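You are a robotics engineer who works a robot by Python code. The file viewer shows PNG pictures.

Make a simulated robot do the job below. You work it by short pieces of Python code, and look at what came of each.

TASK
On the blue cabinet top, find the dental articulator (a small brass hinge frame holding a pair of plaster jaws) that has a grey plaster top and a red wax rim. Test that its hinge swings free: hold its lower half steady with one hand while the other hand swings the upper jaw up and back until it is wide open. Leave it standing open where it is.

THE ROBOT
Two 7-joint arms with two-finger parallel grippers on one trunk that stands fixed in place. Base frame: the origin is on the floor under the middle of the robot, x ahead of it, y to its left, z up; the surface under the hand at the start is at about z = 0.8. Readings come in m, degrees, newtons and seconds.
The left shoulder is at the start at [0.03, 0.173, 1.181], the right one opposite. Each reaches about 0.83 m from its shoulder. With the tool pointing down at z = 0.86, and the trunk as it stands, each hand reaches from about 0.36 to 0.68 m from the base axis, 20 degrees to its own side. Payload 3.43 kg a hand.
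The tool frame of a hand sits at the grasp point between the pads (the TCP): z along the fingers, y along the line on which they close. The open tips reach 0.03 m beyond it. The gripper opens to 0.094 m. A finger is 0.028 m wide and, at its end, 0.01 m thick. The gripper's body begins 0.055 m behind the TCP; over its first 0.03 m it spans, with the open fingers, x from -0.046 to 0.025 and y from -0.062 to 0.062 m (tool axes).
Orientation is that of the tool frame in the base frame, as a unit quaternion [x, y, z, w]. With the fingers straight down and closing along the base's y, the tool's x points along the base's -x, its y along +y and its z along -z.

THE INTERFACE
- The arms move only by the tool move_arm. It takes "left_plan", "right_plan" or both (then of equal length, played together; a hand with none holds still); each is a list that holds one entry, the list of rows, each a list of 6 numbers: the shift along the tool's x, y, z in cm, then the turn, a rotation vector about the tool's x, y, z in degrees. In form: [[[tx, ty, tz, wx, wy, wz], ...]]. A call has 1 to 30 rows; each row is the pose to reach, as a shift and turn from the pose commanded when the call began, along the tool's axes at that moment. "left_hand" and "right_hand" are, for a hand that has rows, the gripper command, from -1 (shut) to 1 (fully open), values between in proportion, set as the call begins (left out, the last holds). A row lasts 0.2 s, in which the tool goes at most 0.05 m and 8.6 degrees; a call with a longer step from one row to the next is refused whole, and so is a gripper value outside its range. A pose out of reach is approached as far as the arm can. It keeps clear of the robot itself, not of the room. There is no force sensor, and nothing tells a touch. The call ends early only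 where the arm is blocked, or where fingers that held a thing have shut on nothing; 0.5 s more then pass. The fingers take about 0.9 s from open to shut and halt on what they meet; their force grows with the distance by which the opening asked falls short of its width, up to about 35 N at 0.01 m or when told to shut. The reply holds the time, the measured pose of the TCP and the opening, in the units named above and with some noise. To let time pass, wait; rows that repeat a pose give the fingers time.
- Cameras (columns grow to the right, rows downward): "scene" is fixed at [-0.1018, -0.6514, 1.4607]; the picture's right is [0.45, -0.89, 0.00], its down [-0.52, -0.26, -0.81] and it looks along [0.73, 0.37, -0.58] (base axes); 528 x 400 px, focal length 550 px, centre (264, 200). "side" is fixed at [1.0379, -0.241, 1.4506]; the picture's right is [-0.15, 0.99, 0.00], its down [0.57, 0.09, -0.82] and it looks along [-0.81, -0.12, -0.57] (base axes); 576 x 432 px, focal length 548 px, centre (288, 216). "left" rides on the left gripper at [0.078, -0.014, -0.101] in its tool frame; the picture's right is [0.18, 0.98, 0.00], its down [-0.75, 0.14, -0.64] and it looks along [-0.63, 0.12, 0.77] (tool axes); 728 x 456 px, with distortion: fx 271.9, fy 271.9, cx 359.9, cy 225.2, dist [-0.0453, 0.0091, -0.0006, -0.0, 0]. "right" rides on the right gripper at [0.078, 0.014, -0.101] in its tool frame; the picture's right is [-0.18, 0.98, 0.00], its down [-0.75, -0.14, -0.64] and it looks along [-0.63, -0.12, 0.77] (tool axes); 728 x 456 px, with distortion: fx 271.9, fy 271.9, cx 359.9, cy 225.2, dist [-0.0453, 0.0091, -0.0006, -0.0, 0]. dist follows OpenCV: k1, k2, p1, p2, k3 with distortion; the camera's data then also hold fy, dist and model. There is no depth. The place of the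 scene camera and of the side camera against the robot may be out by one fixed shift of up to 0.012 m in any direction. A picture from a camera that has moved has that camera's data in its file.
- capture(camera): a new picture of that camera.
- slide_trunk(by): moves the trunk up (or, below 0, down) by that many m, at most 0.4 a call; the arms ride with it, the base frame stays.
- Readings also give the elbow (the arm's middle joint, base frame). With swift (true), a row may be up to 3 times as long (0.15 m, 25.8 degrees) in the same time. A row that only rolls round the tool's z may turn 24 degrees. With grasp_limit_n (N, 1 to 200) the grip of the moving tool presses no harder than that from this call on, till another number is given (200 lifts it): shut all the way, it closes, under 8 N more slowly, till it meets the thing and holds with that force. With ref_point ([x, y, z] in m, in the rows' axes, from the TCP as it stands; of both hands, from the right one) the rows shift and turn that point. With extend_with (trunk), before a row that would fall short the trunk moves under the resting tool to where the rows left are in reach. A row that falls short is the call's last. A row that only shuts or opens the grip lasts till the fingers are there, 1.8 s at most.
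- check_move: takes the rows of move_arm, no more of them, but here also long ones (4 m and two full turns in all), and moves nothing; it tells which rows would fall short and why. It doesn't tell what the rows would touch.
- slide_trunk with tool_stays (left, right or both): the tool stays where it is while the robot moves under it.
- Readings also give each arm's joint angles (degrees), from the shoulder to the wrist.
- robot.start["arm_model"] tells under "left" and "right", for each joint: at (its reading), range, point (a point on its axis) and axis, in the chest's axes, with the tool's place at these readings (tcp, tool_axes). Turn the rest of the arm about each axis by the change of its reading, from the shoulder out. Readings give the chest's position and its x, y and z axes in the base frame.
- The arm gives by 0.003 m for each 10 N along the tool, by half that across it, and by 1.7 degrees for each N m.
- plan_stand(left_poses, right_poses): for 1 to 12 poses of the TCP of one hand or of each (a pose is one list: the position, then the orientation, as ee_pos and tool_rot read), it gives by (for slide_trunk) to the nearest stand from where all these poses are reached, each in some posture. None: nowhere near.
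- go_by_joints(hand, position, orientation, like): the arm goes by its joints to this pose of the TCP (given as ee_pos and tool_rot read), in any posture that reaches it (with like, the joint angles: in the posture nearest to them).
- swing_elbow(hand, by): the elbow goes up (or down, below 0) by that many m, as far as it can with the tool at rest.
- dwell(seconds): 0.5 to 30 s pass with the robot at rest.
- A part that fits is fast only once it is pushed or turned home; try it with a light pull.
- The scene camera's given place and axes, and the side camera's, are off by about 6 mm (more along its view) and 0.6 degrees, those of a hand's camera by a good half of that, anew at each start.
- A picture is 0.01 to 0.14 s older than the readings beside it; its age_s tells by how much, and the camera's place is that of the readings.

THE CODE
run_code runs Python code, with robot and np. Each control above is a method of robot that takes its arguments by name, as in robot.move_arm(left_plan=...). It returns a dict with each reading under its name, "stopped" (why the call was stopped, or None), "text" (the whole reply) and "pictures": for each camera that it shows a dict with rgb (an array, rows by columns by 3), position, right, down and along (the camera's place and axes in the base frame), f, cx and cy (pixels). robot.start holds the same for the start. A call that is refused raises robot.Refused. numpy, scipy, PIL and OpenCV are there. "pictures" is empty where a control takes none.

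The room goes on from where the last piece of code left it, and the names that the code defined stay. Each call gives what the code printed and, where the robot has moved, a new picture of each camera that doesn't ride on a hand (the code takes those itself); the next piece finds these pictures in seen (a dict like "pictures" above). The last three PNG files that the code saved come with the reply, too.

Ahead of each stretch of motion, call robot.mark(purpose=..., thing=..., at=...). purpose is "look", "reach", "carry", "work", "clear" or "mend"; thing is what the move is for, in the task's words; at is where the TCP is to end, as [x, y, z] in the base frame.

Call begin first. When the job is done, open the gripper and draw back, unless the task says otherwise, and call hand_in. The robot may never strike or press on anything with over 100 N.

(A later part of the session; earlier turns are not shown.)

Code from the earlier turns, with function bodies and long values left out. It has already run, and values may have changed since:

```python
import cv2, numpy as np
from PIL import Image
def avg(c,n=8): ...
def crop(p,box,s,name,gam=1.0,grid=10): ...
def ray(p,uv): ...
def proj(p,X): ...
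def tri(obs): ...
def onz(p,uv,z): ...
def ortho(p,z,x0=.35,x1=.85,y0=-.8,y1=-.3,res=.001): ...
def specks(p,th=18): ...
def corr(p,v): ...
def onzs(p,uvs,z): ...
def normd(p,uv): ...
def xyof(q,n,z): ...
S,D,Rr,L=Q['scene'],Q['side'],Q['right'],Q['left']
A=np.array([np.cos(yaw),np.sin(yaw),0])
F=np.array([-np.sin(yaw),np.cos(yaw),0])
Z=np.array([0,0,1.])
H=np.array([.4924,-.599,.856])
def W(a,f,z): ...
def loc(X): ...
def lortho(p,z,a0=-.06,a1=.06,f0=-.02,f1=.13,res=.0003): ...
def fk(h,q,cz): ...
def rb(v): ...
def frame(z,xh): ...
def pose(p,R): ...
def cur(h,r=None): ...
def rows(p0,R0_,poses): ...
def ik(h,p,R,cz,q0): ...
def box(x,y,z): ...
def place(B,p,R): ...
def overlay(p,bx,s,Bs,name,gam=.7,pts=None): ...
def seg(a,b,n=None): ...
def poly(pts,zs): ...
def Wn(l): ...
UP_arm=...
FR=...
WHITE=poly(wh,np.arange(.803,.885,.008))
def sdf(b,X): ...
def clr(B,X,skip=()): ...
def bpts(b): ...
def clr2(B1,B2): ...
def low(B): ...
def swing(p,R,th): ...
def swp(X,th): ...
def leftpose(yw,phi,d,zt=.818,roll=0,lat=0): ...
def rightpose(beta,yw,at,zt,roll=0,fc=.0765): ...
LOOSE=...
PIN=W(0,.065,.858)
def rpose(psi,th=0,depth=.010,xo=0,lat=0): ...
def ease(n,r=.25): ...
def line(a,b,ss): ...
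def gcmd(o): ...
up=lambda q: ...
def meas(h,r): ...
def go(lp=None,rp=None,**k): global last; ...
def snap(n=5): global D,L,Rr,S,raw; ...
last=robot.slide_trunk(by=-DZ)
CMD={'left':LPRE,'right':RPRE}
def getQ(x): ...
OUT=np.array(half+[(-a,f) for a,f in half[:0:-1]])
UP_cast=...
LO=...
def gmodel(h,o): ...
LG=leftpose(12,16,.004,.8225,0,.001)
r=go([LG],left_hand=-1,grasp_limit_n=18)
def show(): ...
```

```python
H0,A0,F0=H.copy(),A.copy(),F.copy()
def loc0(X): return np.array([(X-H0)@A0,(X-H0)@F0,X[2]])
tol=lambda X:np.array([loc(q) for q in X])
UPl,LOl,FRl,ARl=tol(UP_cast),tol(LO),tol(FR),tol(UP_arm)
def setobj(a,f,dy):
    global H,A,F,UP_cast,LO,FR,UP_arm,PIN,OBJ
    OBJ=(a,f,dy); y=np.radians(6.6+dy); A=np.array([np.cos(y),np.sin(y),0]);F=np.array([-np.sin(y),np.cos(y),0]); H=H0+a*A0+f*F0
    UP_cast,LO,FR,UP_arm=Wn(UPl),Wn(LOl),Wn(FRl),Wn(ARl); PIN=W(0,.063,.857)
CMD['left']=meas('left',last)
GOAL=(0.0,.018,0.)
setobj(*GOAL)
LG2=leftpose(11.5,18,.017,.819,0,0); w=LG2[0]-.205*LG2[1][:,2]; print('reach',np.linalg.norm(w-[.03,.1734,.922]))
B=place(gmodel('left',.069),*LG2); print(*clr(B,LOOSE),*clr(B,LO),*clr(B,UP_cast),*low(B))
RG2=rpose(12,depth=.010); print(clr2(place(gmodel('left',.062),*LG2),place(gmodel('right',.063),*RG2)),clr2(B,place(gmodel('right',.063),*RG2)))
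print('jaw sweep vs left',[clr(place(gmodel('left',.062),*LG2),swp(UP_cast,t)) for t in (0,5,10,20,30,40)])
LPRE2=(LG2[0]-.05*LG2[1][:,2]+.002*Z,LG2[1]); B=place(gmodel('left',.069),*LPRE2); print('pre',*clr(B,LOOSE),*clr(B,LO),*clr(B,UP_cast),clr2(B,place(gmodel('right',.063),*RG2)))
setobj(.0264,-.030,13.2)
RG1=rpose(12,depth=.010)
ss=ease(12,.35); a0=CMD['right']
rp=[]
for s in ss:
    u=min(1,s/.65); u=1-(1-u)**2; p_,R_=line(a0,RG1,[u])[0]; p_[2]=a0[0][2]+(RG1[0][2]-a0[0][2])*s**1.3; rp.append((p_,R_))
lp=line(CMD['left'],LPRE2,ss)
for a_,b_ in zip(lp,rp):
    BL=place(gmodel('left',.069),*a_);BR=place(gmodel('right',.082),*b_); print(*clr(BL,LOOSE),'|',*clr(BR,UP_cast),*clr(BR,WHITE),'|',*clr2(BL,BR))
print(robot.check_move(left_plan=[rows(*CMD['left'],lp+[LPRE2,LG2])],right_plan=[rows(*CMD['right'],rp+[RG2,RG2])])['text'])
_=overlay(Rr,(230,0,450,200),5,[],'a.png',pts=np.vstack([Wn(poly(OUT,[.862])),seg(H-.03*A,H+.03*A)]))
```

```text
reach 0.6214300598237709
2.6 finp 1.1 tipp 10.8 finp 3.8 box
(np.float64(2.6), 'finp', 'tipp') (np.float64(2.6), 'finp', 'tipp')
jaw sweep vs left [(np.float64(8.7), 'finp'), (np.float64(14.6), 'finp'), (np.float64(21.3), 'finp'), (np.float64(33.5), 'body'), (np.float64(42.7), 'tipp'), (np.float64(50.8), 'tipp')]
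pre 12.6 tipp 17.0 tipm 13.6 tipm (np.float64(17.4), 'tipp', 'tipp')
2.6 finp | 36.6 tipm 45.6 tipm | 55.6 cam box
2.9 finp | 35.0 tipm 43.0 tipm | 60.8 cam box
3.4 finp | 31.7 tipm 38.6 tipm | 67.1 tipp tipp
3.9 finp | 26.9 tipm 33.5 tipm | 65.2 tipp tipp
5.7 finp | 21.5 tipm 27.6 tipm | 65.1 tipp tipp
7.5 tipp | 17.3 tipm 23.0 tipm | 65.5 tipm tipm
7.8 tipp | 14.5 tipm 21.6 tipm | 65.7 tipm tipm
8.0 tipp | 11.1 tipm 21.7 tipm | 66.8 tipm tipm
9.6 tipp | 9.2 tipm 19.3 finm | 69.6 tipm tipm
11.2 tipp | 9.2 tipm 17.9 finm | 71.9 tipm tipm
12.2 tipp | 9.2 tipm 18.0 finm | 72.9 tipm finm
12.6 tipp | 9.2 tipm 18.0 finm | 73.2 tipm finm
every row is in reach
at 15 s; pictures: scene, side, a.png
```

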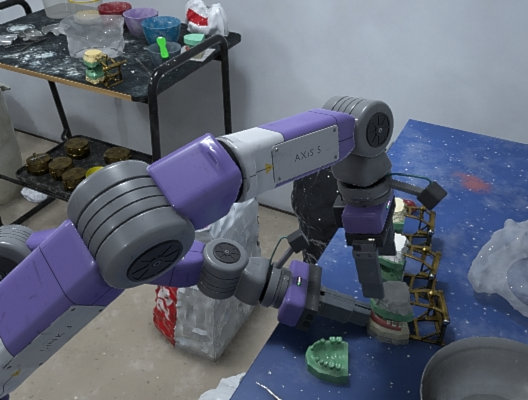

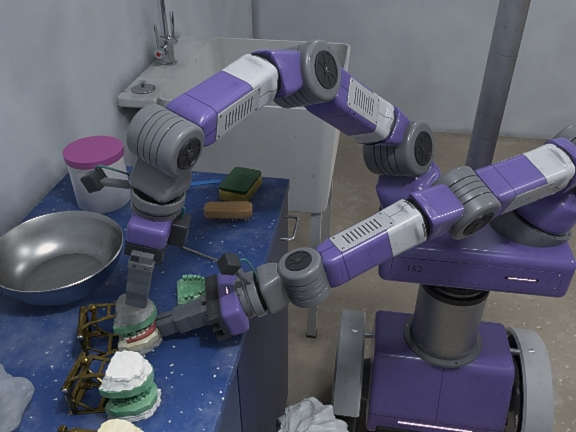

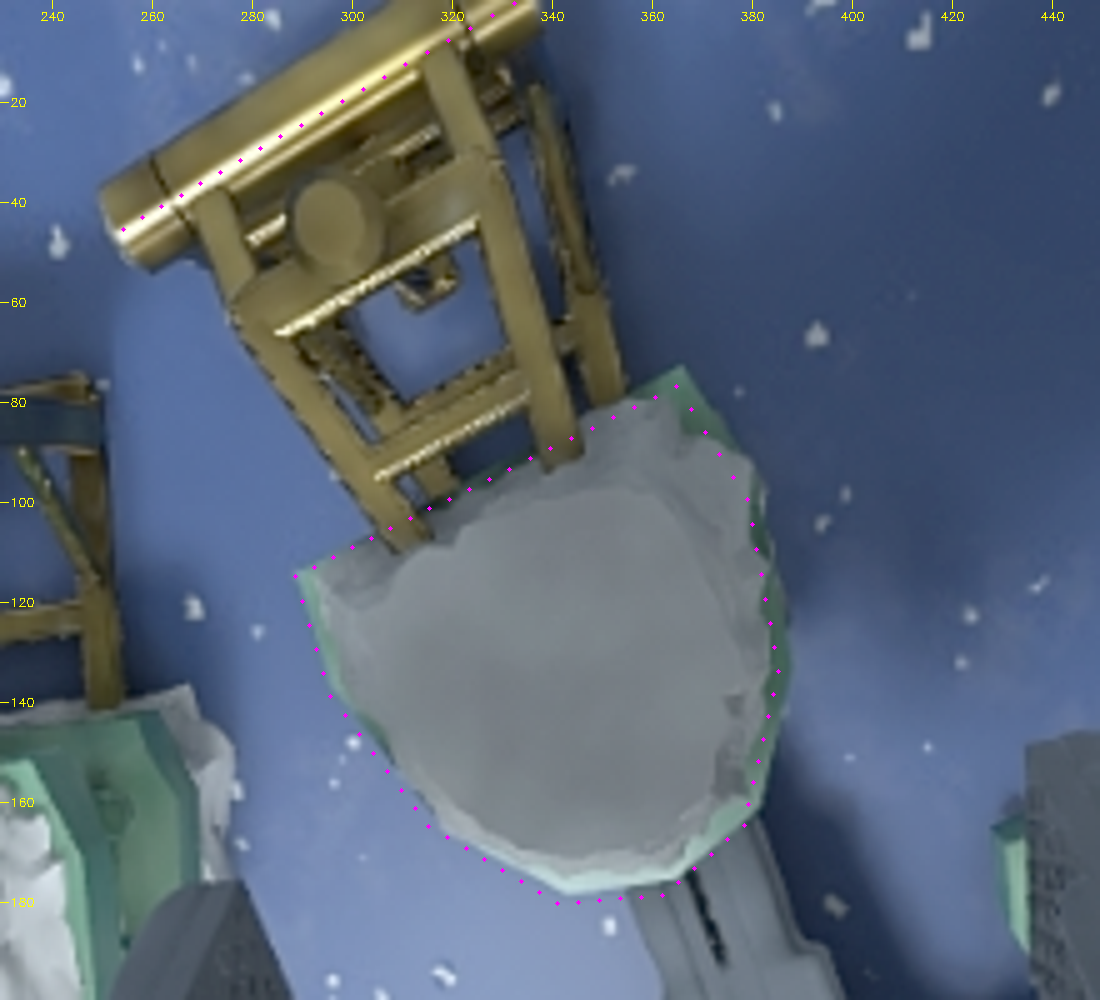

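```python
setobj(.0257,-.0315,13.2)
RG1=rpose(12,depth=.010)
a0=CMD['right']; rp=[]
for s in ss:
    u=min(1,s/.65); u=1-(1-u)**2; p_,R_=line(a0,RG1,[u])[0]; p_[2]=a0[0][2]+(RG1[0][2]-a0[0][2])*s**1.3; rp.append((p_,R_))
robot.mark(purpose='mend',thing='articulator that slid out of the left fingers',at=list(map(float,RG1[0])))
r=go(lp,rp,left_hand=gcmd(.069))
snap(); show()
```

```text
t: 17.6
left_ee_pos: [0.4628, -0.4522, 0.8447]
left_tool_rot: [0.654, -0.472, 0.481, 0.344]
left_opening: 0.0686
left_joint angles: [-26.4, 88.4, 48.5, 58.0, 55.7, -7.3, 57.4]
left_elbow: [0.3051, 0.0105, 0.9671]
right_ee_pos: [0.4975, -0.5627, 0.8765]
right_tool_rot: [0.812, -0.574, 0.084, 0.061]
right_opening: 0.0819
right_joint angles: [35.4, 40.3, 9.5, 48.7, -32.4, 73.6, -134.9]
right_elbow: [0.2229, -0.3747, 1.086]
left joints allow a turn about the tool's z of: [360.0, -170.0]
right joints allow a turn about the tool's z of: [330.0, -40.0]
trunk travel left (down, up): [-0.038, 0.372]
chest position: [0.0006, 0.0005, 0.9219]
chest axes: [[1.0, 0.0, -0.0001], [0.0, 1.0, -0.0001], [0.0001, 0.0001, 1.0]]
stopped None
left err mm (a,f,z) [-0.9 -0.5 -1. ] deg [0.49 0.5  0.09]
right err mm (a,f,z) [-0.7  1.8 -0.1] deg [-0.22 -0.08  0.29]
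at 18 s; pictures: scene, side, a.png, b.png
```

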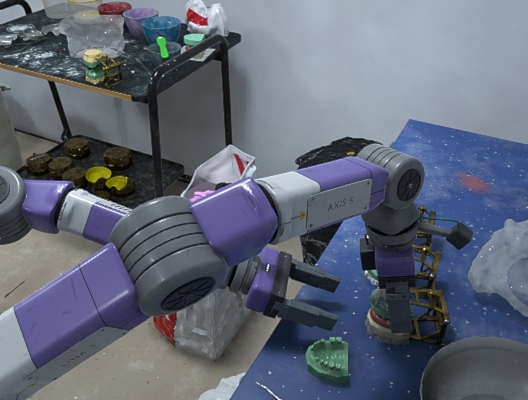

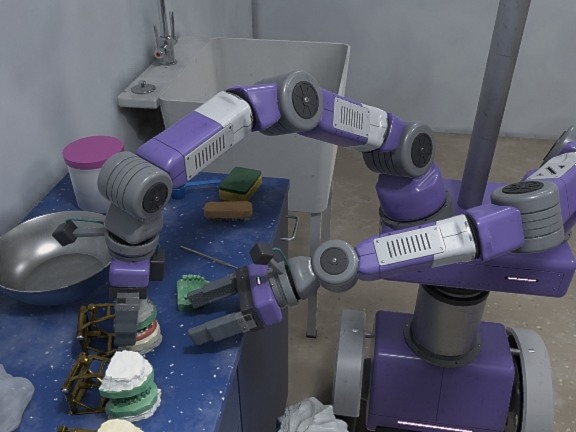

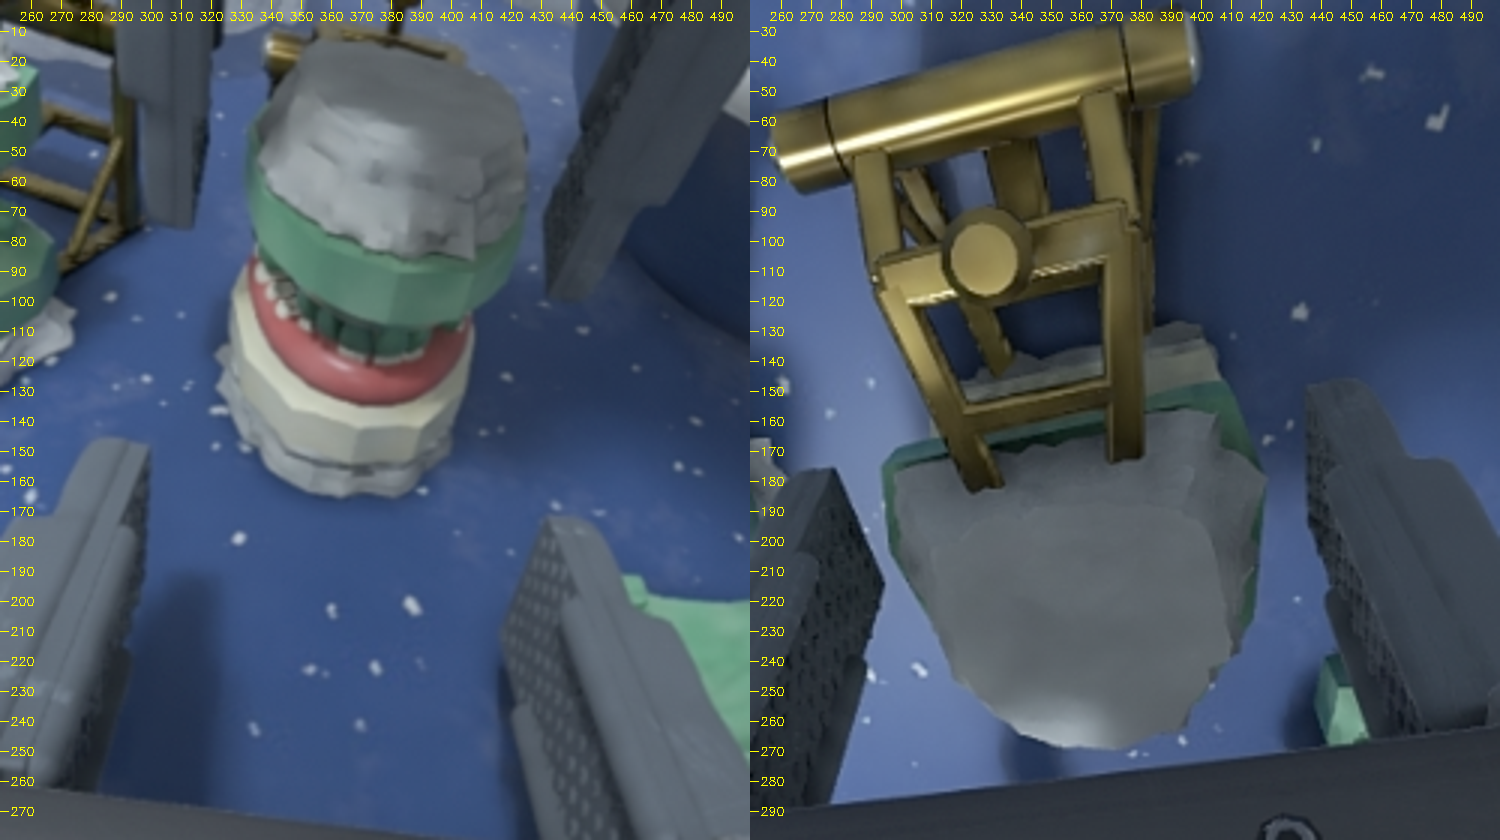

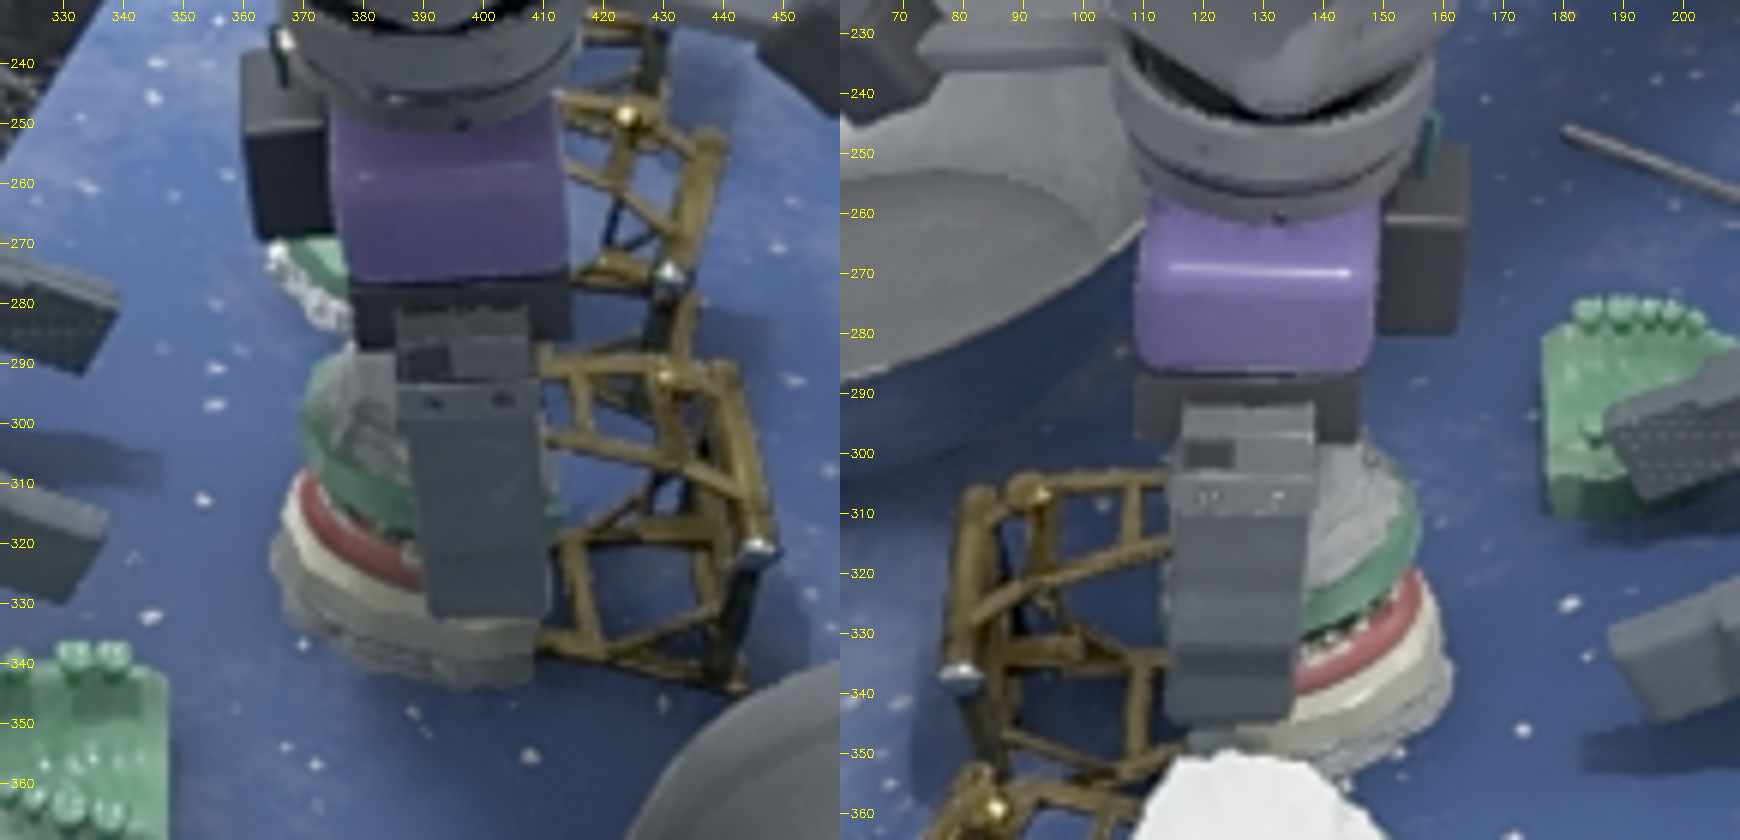

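```python
def hinge_from(p,ua,ub):
    a,b=loc0(onz(p,ua,.856)),loc0(onz(p,ub,.856)); print('hinge',((a+b)/2)[:2],'yaw',np.degrees(np.arctan2(*(a-b)[1::-1])).round(2),'len',np.linalg.norm(a-b).round(4))
hinge_from(Rr,(276,66),(376,41.5))
robot.mark(purpose='mend',thing='upper jaw of the articulator',at=list(map(float,RG1[0])))
r=go(None,[RG1],right_hand=-1,grasp_limit_n=7.5)
snap(); show()
```

```text
hinge [ 0.028  -0.0296] yaw 13.75 len 0.0441
t: 19.4
left_ee_pos: [0.4625, -0.4525, 0.8445]
left_tool_rot: [0.654, -0.473, 0.479, 0.344]
left_opening: 0.0686
left_joint angles: [-26.4, 88.4, 48.4, 58.0, 55.7, -7.2, 57.4]
left_elbow: [0.3051, 0.0105, 0.9671]
right_ee_pos: [0.4974, -0.5629, 0.8766]
right_tool_rot: [0.812, -0.574, 0.084, 0.061]
right_opening: 0.0647
right_joint angles: [35.4, 40.3, 9.5, 48.7, -32.4, 73.6, -134.9]
right_elbow: [0.2229, -0.3747, 1.086]
right joints allow a turn about the tool's z of: [330.0, -40.0]
trunk travel left (down, up): [-0.038, 0.372]
chest position: [0.0005, 0.0004, 0.9219]
chest axes: [[1.0, 0.0, 0.0], [0.0, 1.0, 0.0], [0.0, 0.0, 1.0]]
stopped None
left err mm (a,f,z) [-1.3 -0.7 -1.2] deg [0.32 0.31 0.09]
right err mm (a,f,z) [-0.9  1.7  0. ] deg [-0.22 -0.08  0.29]
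at 19 s; pictures: scene, side, a.png, b.png
```

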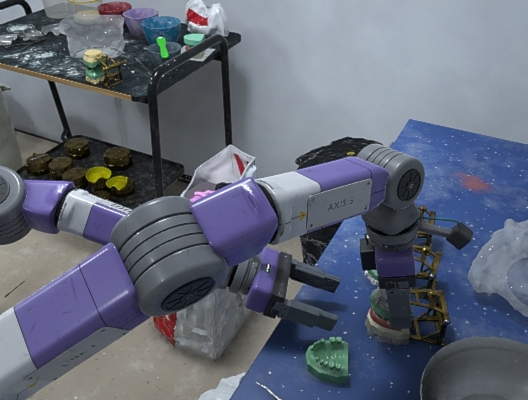

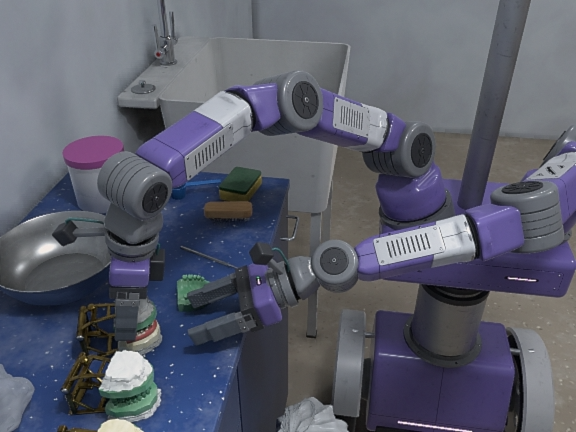

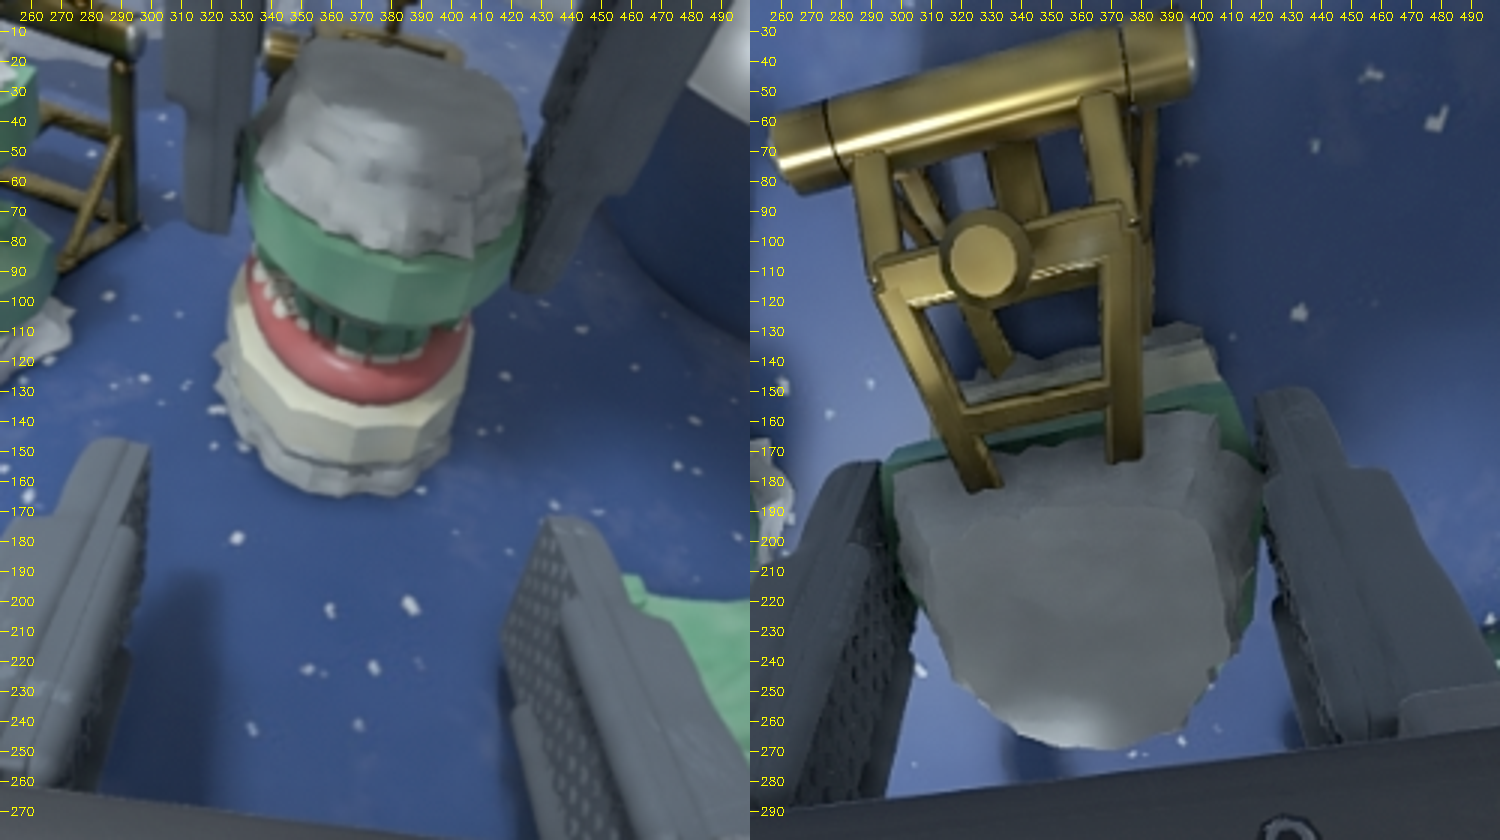

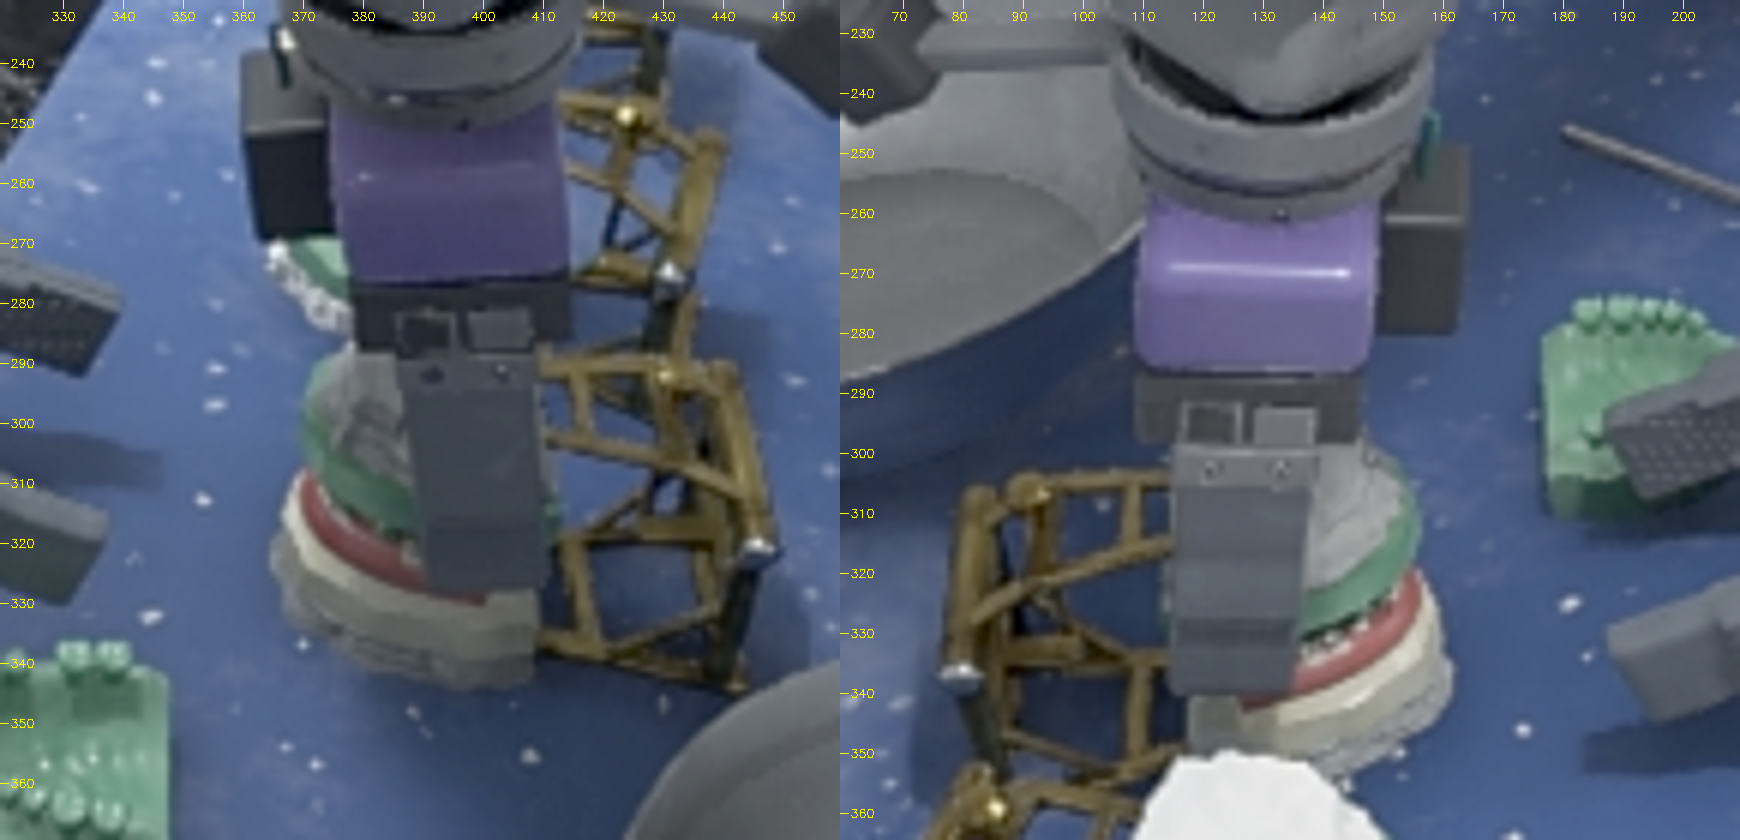

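```python
setobj(.028,-.030,13.7); Ha,Ma=H.copy(),np.stack([A,F,Z],1)
setobj(*GOAL); Hb,Mb=H.copy(),np.stack([A,F,Z],1)
T=Mb@Ma.T; RG2=(Hb+T@(CMD['right'][0]-Ha),T@CMD['right'][1]); print(loc(RG2[0]),loc(rpose(12)[0]))
robot.mark(purpose='mend',thing='articulator (slide it back to its place)',at=list(map(float,RG2[0])))
r=go(None,line(CMD['right'],RG2,ease(13,.35)))
snap(); show()
```

```text
[-0.002   0.0662  0.8766] [-0.      0.0672  0.8766]
t: 22.6
left_ee_pos: [0.4625, -0.4526, 0.8444]
left_tool_rot: [0.654, -0.473, 0.48, 0.344]
left_opening: 0.0686
left_joint angles: [-26.4, 88.4, 48.4, 58.0, 55.7, -7.2, 57.4]
left_elbow: [0.3051, 0.0105, 0.9671]
right_ee_pos: [0.4816, -0.5153, 0.8756]
right_tool_rot: [0.739, -0.665, 0.077, 0.068]
right_opening: 0.0647
right_joint angles: [30.6, 32.2, 6.0, 65.7, -33.3, 69.2, -113.7]
right_elbow: [0.206, -0.3562, 1.1244]
right joints allow a turn about the tool's z of: [330.0, -60.0]
trunk travel left (down, up): [-0.038, 0.372]
chest position: [0.0006, 0.0003, 0.9218]
chest axes: [[1.0, 0.0, -0.0001], [0.0, 1.0, 0.0001], [0.0001, -0.0001, 1.0]]
stopped None
left err mm (a,f,z) [-1.1 -1.  -1.3] deg [0.38 0.38 0.13]
right err mm (a,f,z) [ 0.9  0.1 -1. ] deg [ 0.1  -0.2   0.08]
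at 23 s; pictures: scene, side, a.png, b.png
```

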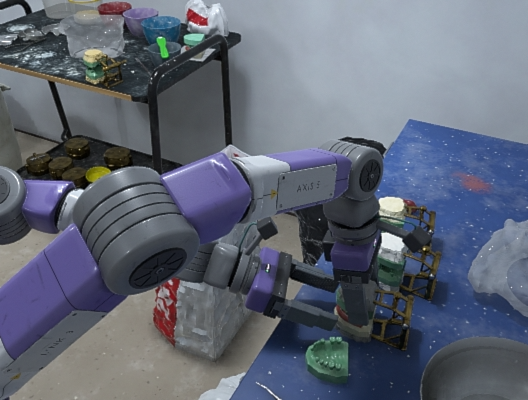

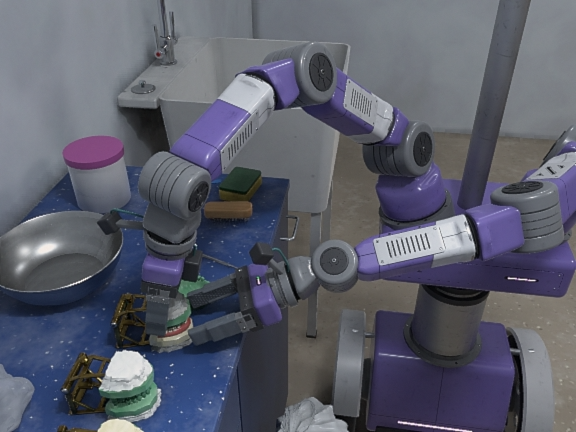

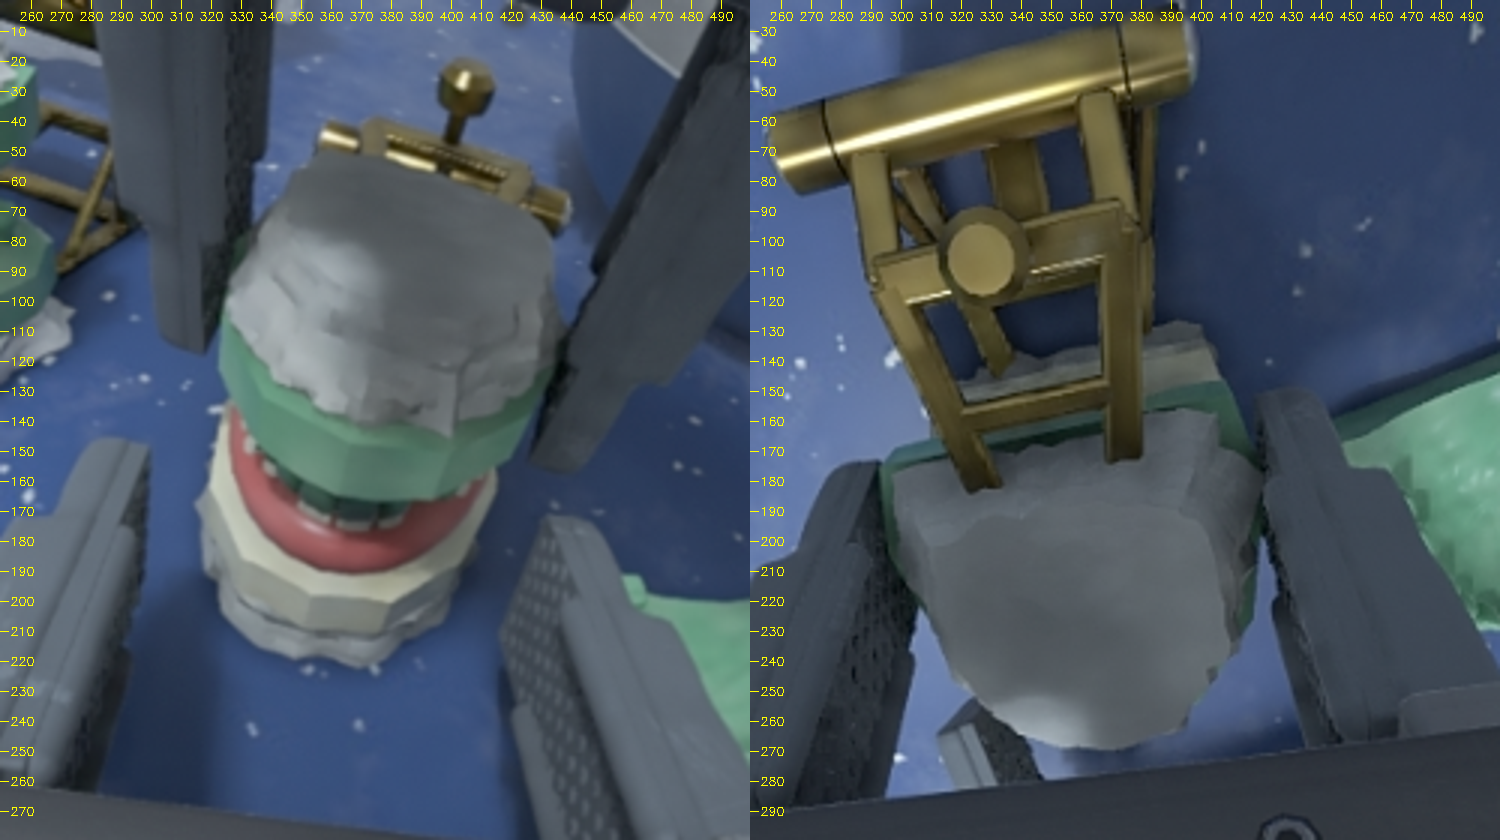

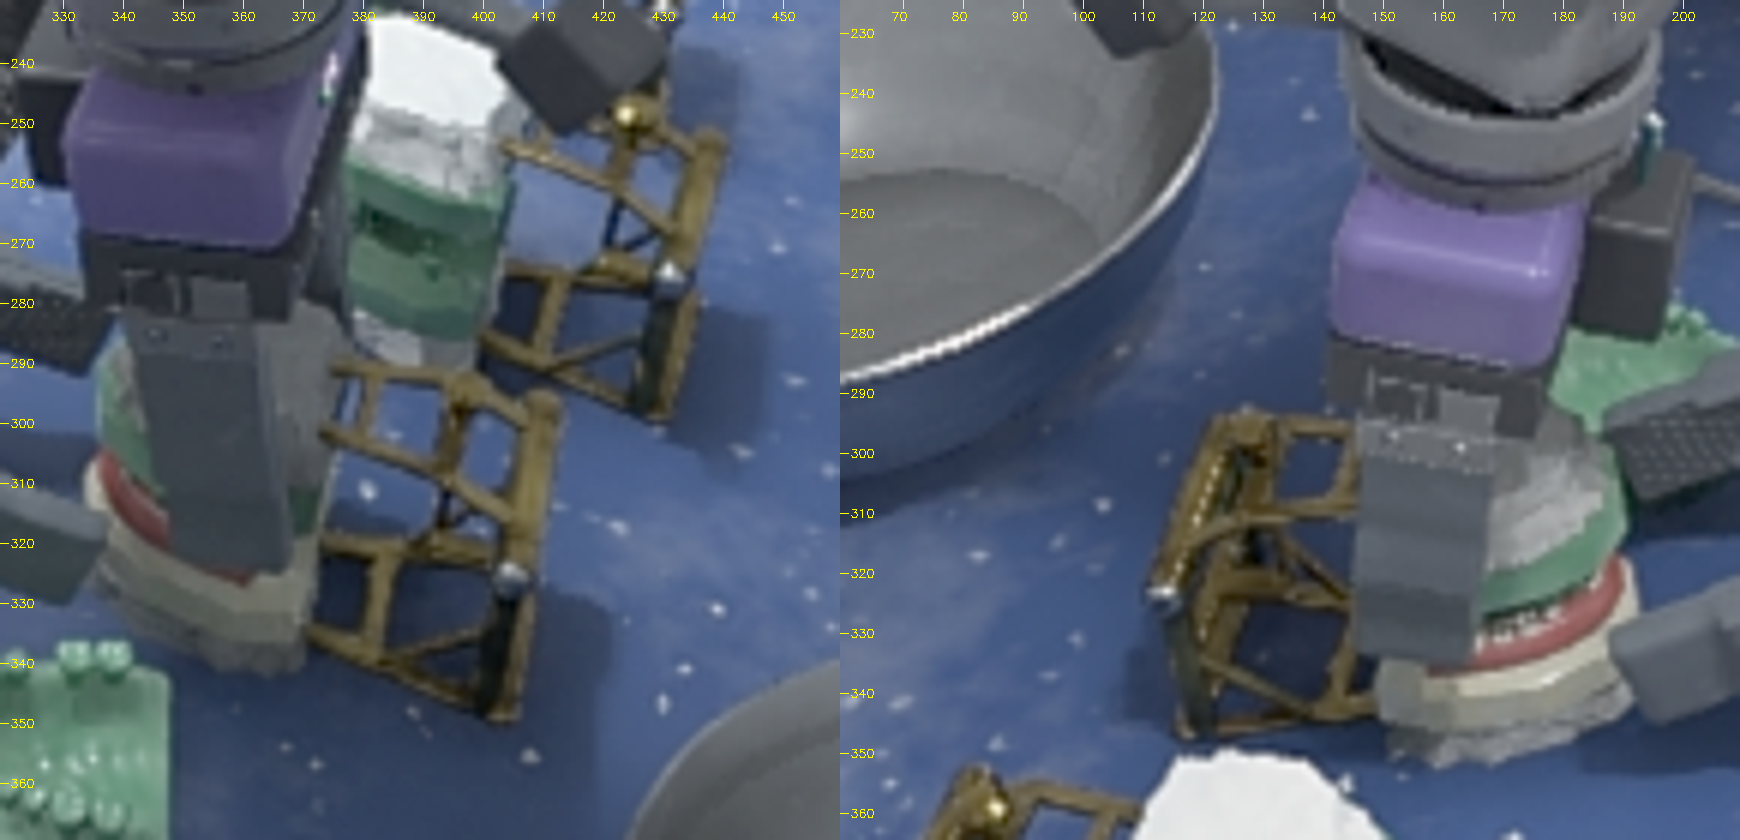

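```python
hinge_from(Rr,(275.3,66),(375.3,41.5)); hinge_from(L,(357,45.5),(437,69))
print(loc0(onz(S,(404.7,325.7),.856)),loc0(onz(D,(113,323.3),.856)))
for n_,o in [('screw top',[(Rr,(326,105)),(L,(406,23))]),('-a end',[(Rr,(394.5,37)),(L,(437.5,69)),(S,(404.7,325.7))])]:
    X,e=tri(o);print(n_,loc0(X),e)
print('front',loc0(onz(L,(364.3,146),.862)))
setobj(.0018,.0165,0)
BR=place(gmodel('right',.0647),*meas('right',last))
for args in [(11.5,18,.016,.8185,0,.0005),(12.5,18.5,.016,.818,0,.0008),(13,19,.0155,.817,0,.001)]:
    LG2=leftpose(*args); w=LG2[0]-.205*LG2[1][:,2]
    lp=line(CMD['left'],LG2,ease(10,.4))
    print(args,np.linalg.norm(w-[.03,.1734,.922]))
    for q in lp[1::2]:
        B=place(gmodel('left',.072),*q); print('  ',*clr(B,LOOSE),*clr(B,LO),*clr(B,UP_cast),*low(B),*clr2(B,BR))
    print(robot.check_move(left_plan=[rows(*CMD['left'],lp)])['text'])
```

```text
hinge [-0.0002  0.016 ] yaw 0.3 len 0.0442
hinge [-0.0016  0.0154] yaw 3.73 len 0.059
[-0.0313  0.0155  0.856 ] [0.0286 0.0164 0.856 ]
screw top [-0.0014  0.0346  0.8842] [0.0006, 0.0006]
-a end [-0.0309  0.0156  0.8564] [0.0008, 0.0006, 0.0006]
front [-0.0032  0.1217  0.862 ]
(11.5, 18, 0.016, 0.8185, 0, 0.0005) 0.6225683357999098
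   9.8 tipp 15.6 tipm 13.0 tipm 19.6 box 13.0 tipp tipp
   6.9 tipp 10.4 tipm 11.4 tipm 15.0 box 1.9 tipp tipp
   5.2 finp 5.8 tipp 12.1 tipm 9.6 box 2.0 tipp tipp
   2.1 finp 3.2 tipp 11.9 finm 5.0 box 1.6 finp tipp
   2.0 finp 3.1 tipp 12.1 finm 3.3 box 1.8 finp tipp
every row is in reach
(12.5, 18.5, 0.016, 0.818, 0, 0.0008) 0.6217787303440476
   9.8 tipp 15.6 tipm 13.0 tipm 19.7 box 12.9 tipp tipp
   6.9 tipp 10.5 tipm 11.6 tipm 15.2 box 1.7 tipp tipp
   4.9 finp 5.6 tipp 12.3 tipm 9.9 box 2.1 tipp tipp
   1.7 finp 3.3 tipp 12.0 finm 5.4 box 1.6 finp tipp
   1.6 finp 3.2 tipp 12.1 finm 3.7 box 1.7 finp tipp
every row is in reach
(13, 19, 0.0155, 0.817, 0, 0.001) 0.6212438524122398
   9.7 tipp 15.6 tipm 13.1 tipm 19.7 box 13.0 tipp tipp
   6.6 tipp 10.5 tipm 12.0 tipm 15.1 box 2.0 tipp tipp
   4.4 finp 5.5 tipp 12.8 tipm 9.8 box 2.7 tipp tipp
   1.1 finp 3.3 tipp 12.5 finm 5.3 box 2.2 finp tipp
   1.0 finp 3.2 tipp 12.6 finm 3.6 box 2.4 finp tipp
every row is in reach
at 23 s; pictures: scene, side
```

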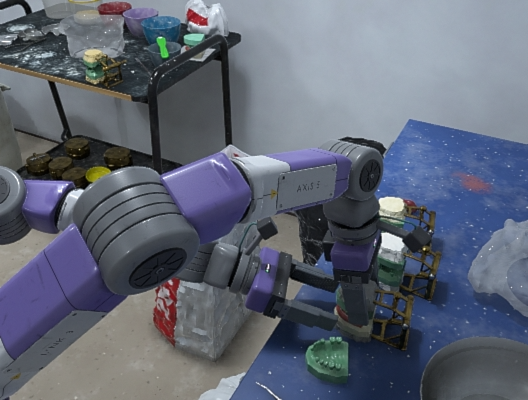

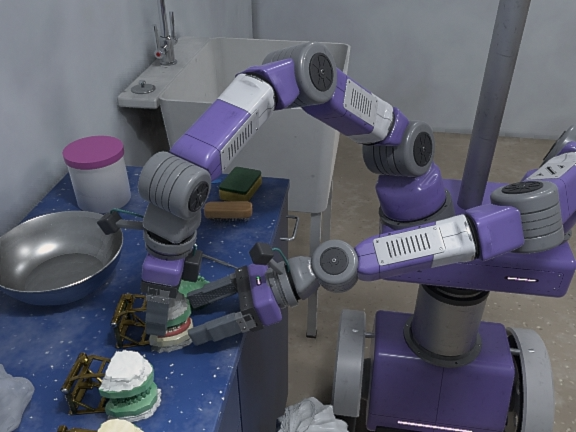

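```python
setobj(-.001,.016,.7); Ha,Ma=H.copy(),np.stack([A,F,Z],1)
setobj(.0027,.0185,0); Hb,Mb=H.copy(),np.stack([A,F,Z],1)
T=Mb@Ma.T; RG3=(Hb+T@(CMD['right'][0]-Ha)+.0005*Z,T@CMD['right'][1])
LG2=leftpose(12.5,18.7,.017,.8175,0,.0003); print(np.linalg.norm(LG2[0]-.205*LG2[1][:,2]-[.03,.1734,.922]))
ss=ease(12,.4)
lp=[(p-.0025*np.sin(np.pi*s**.7)*Z,R) for (p,R),s in zip(line(CMD['left'],LG2,ss),ss)]
rp=line(CMD['right'],RG3,np.minimum(1,np.arange(1,13)/4))
BR=place(gmodel('right',.0647),RG3[0]-.001*Z,RG3[1])
cl=[]
for q in lp[2:]:
    B=place(gmodel('left',.072),*q); c_=(clr(B,LOOSE)[0],clr(B,LO)[0],low(B)[0],clr2(B,BR)[0]); cl.append(c_)
print(np.array(cl)); assert np.min(cl)>.8
robot.mark(purpose='reach',thing='lower half of the articulator',at=list(map(float,LG2[0])))
r=go(lp,rp,left_hand=gcmd(.072))
snap(); show()
```

```text
0.6218971178180002
[[ 7.8 12.8 17.   9.4]
 [ 6.3 10.8 14.6  5. ]
 [ 6.5  8.5 12.2  4.1]
 [ 6.5  6.2 10.1  4.3]
 [ 4.5  5.4  8.3  4.2]
 [ 3.1  3.3  6.7  4. ]
 [ 2.4  3.   5.3  2.7]
 [ 2.5  2.9  4.4  2.4]
 [ 2.6  2.7  3.9  2.3]
 [ 2.7  2.7  3.6  2.2]]
t: 25.4
left_ee_pos: [0.4801, -0.4975, 0.8268]
left_tool_rot: [0.663, -0.469, 0.476, 0.338]
left_opening: 0.0714
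left_joint angles: [-50.2, 98.4, -5.5, 20.4, 62.6, 18.0, 105.2]
left_elbow: [0.2351, -0.079, 0.9269]
right_ee_pos: [0.4847, -0.5119, 0.8768]
right_tool_rot: [0.733, -0.673, 0.075, 0.069]
right_opening: 0.0647
right_joint angles: [30.0, 32.9, 5.9, 64.5, -33.2, 70.1, -112.5]
right_elbow: [0.2123, -0.3516, 1.1255]
left joints allow a turn about the tool's z of: [310.0, -70.0]
right joints allow a turn about the tool's z of: [330.0, -60.0]
trunk travel left (down, up): [-0.038, 0.372]
chest position: [0.0005, 0.0003, 0.9219]
chest axes: [[1.0, 0.0, 0.0], [0.0, 1.0, 0.0001], [0.0, -0.0001, 1.0]]
stopped None
left err mm (a,f,z) [-0.5 -1.3 -0.3] deg [ 0.23  0.12 -0.18]
right err mm (a,f,z) [-0.2  0.7 -0.3] deg [-0.12 -0.31  0.5 ]
at 25 s; pictures: scene, side, a.png, b.png
```

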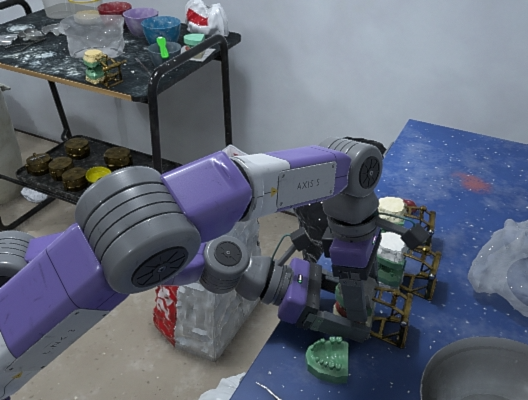

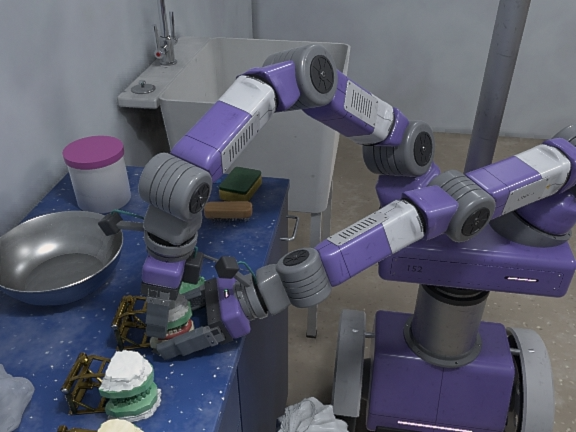

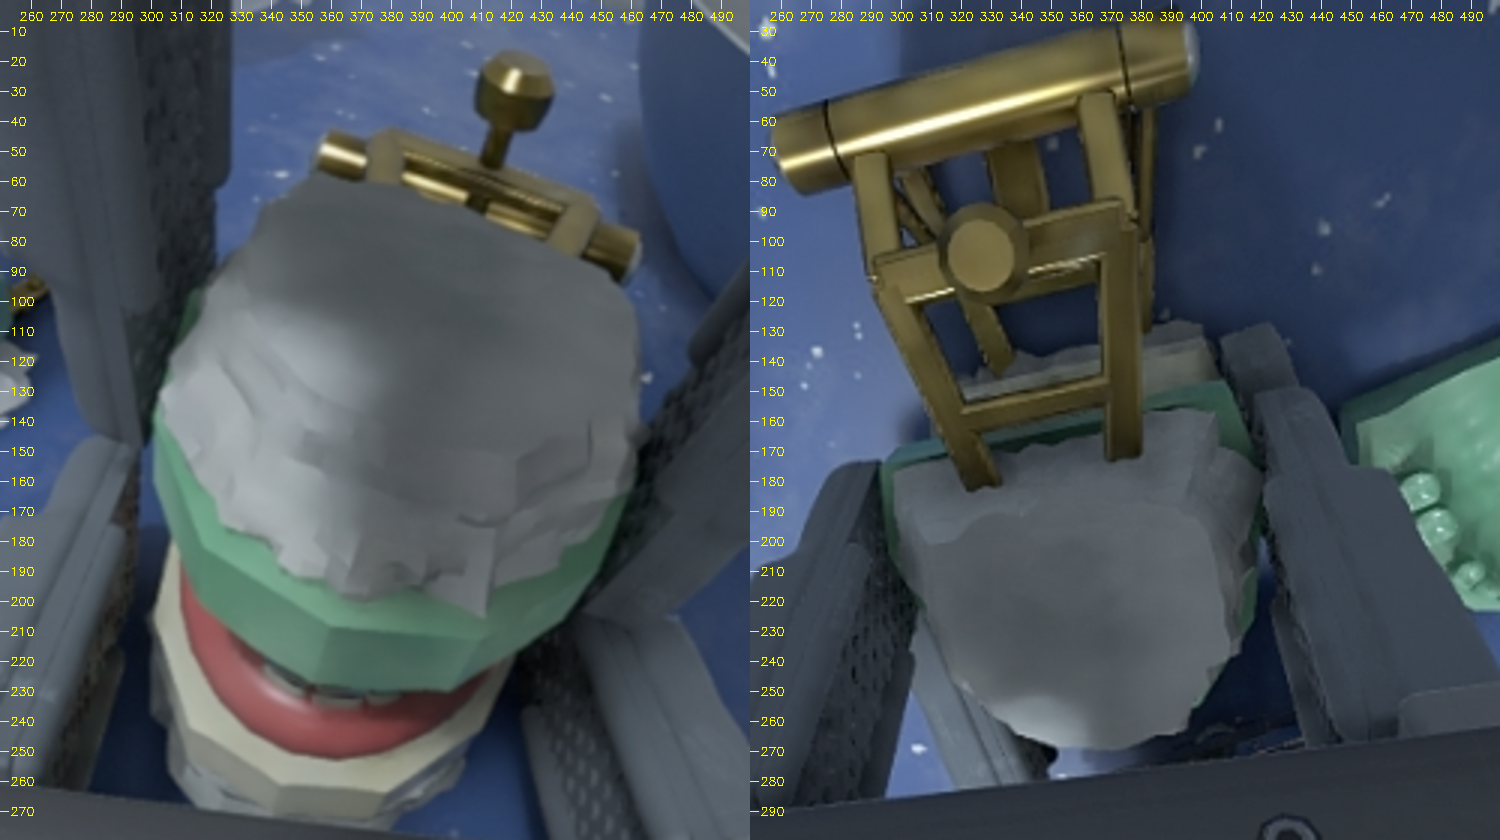

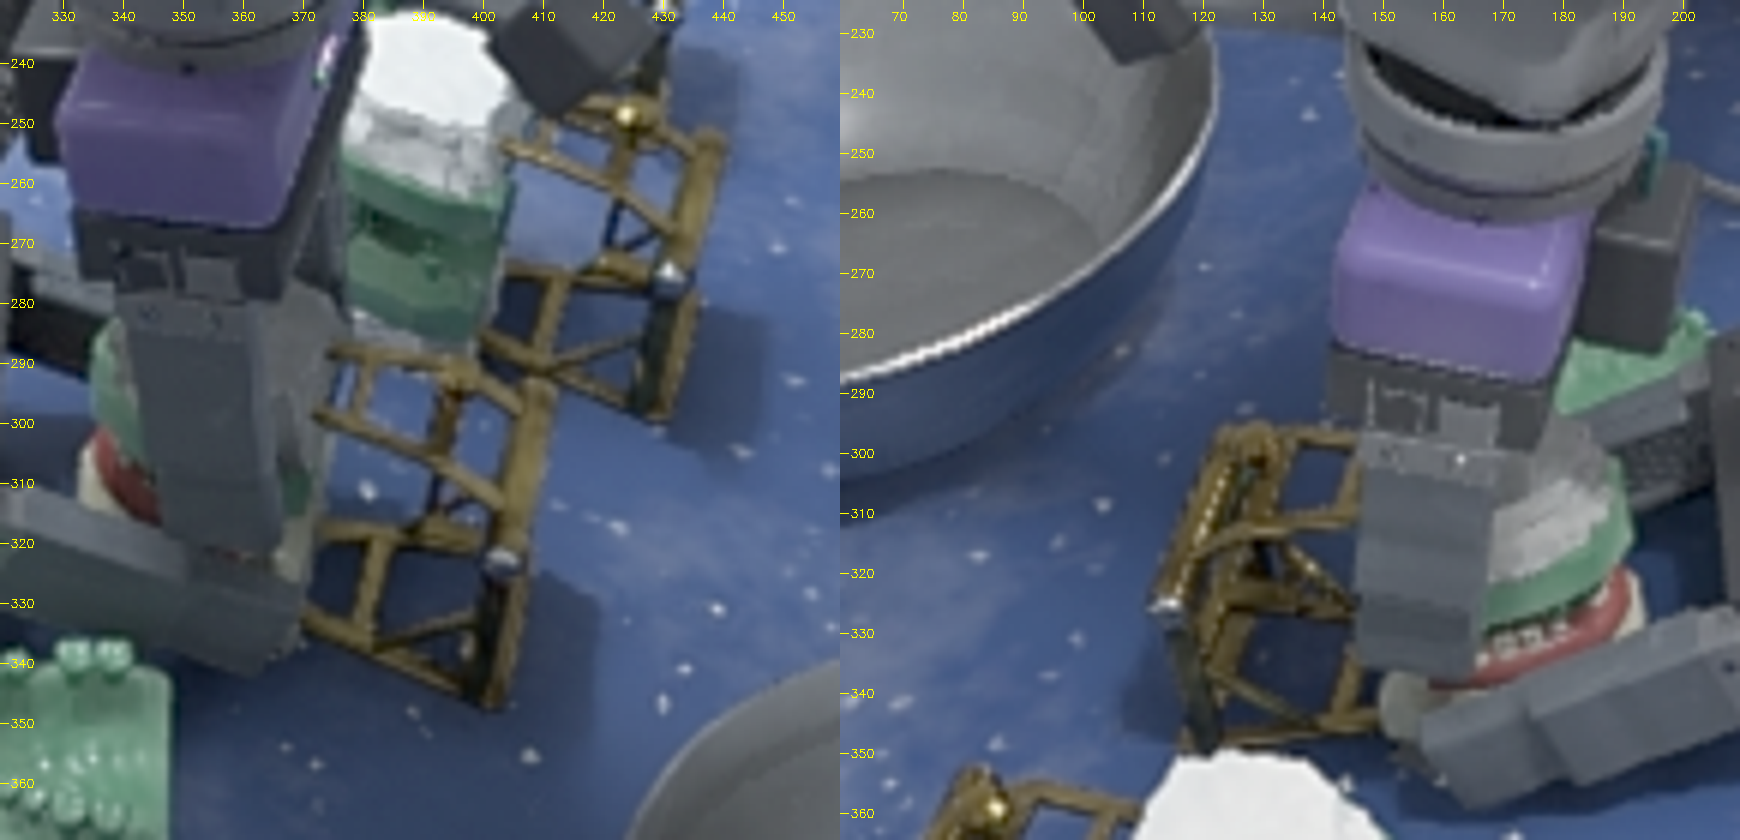

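```python
robot.mark(purpose='work',thing='lower half of the articulator (hold it steady)',at=list(map(float,LG2[0])))
r=go([LG2],left_hand=gcmd(.055),grasp_limit_n=18)
snap(); show()
```

```text
t: 26.3
left_ee_pos: [0.4799, -0.497, 0.8277]
left_tool_rot: [0.662, -0.469, 0.476, 0.339]
left_opening: 0.0656
left_joint angles: [-50.2, 98.7, -5.7, 19.9, 62.5, 18.2, 105.6]
left_elbow: [0.2342, -0.0794, 0.9256]
right_ee_pos: [0.4852, -0.5118, 0.8767]
right_tool_rot: [0.733, -0.673, 0.075, 0.069]
right_opening: 0.0647
right_joint angles: [29.9, 33.1, 5.9, 64.3, -33.2, 70.2, -112.5]
right_elbow: [0.2128, -0.3502, 1.1247]
left joints allow a turn about the tool's z of: [310.0, -70.0]
trunk travel left (down, up): [-0.038, 0.372]
chest position: [0.0004, 0.0004, 0.9219]
chest axes: [[1.0, 0.0, 0.0001], [0.0, 1.0, 0.0], [-0.0001, 0.0, 1.0]]
stopped None
left err mm (a,f,z) [-0.6 -0.8  0.6] deg [ 0.12  0.23 -0.18]
right err mm (a,f,z) [ 0.3  0.7 -0.4] deg [-0.12 -0.31  0.5 ]
at 26 s; pictures: scene, side, a.png, b.png
```

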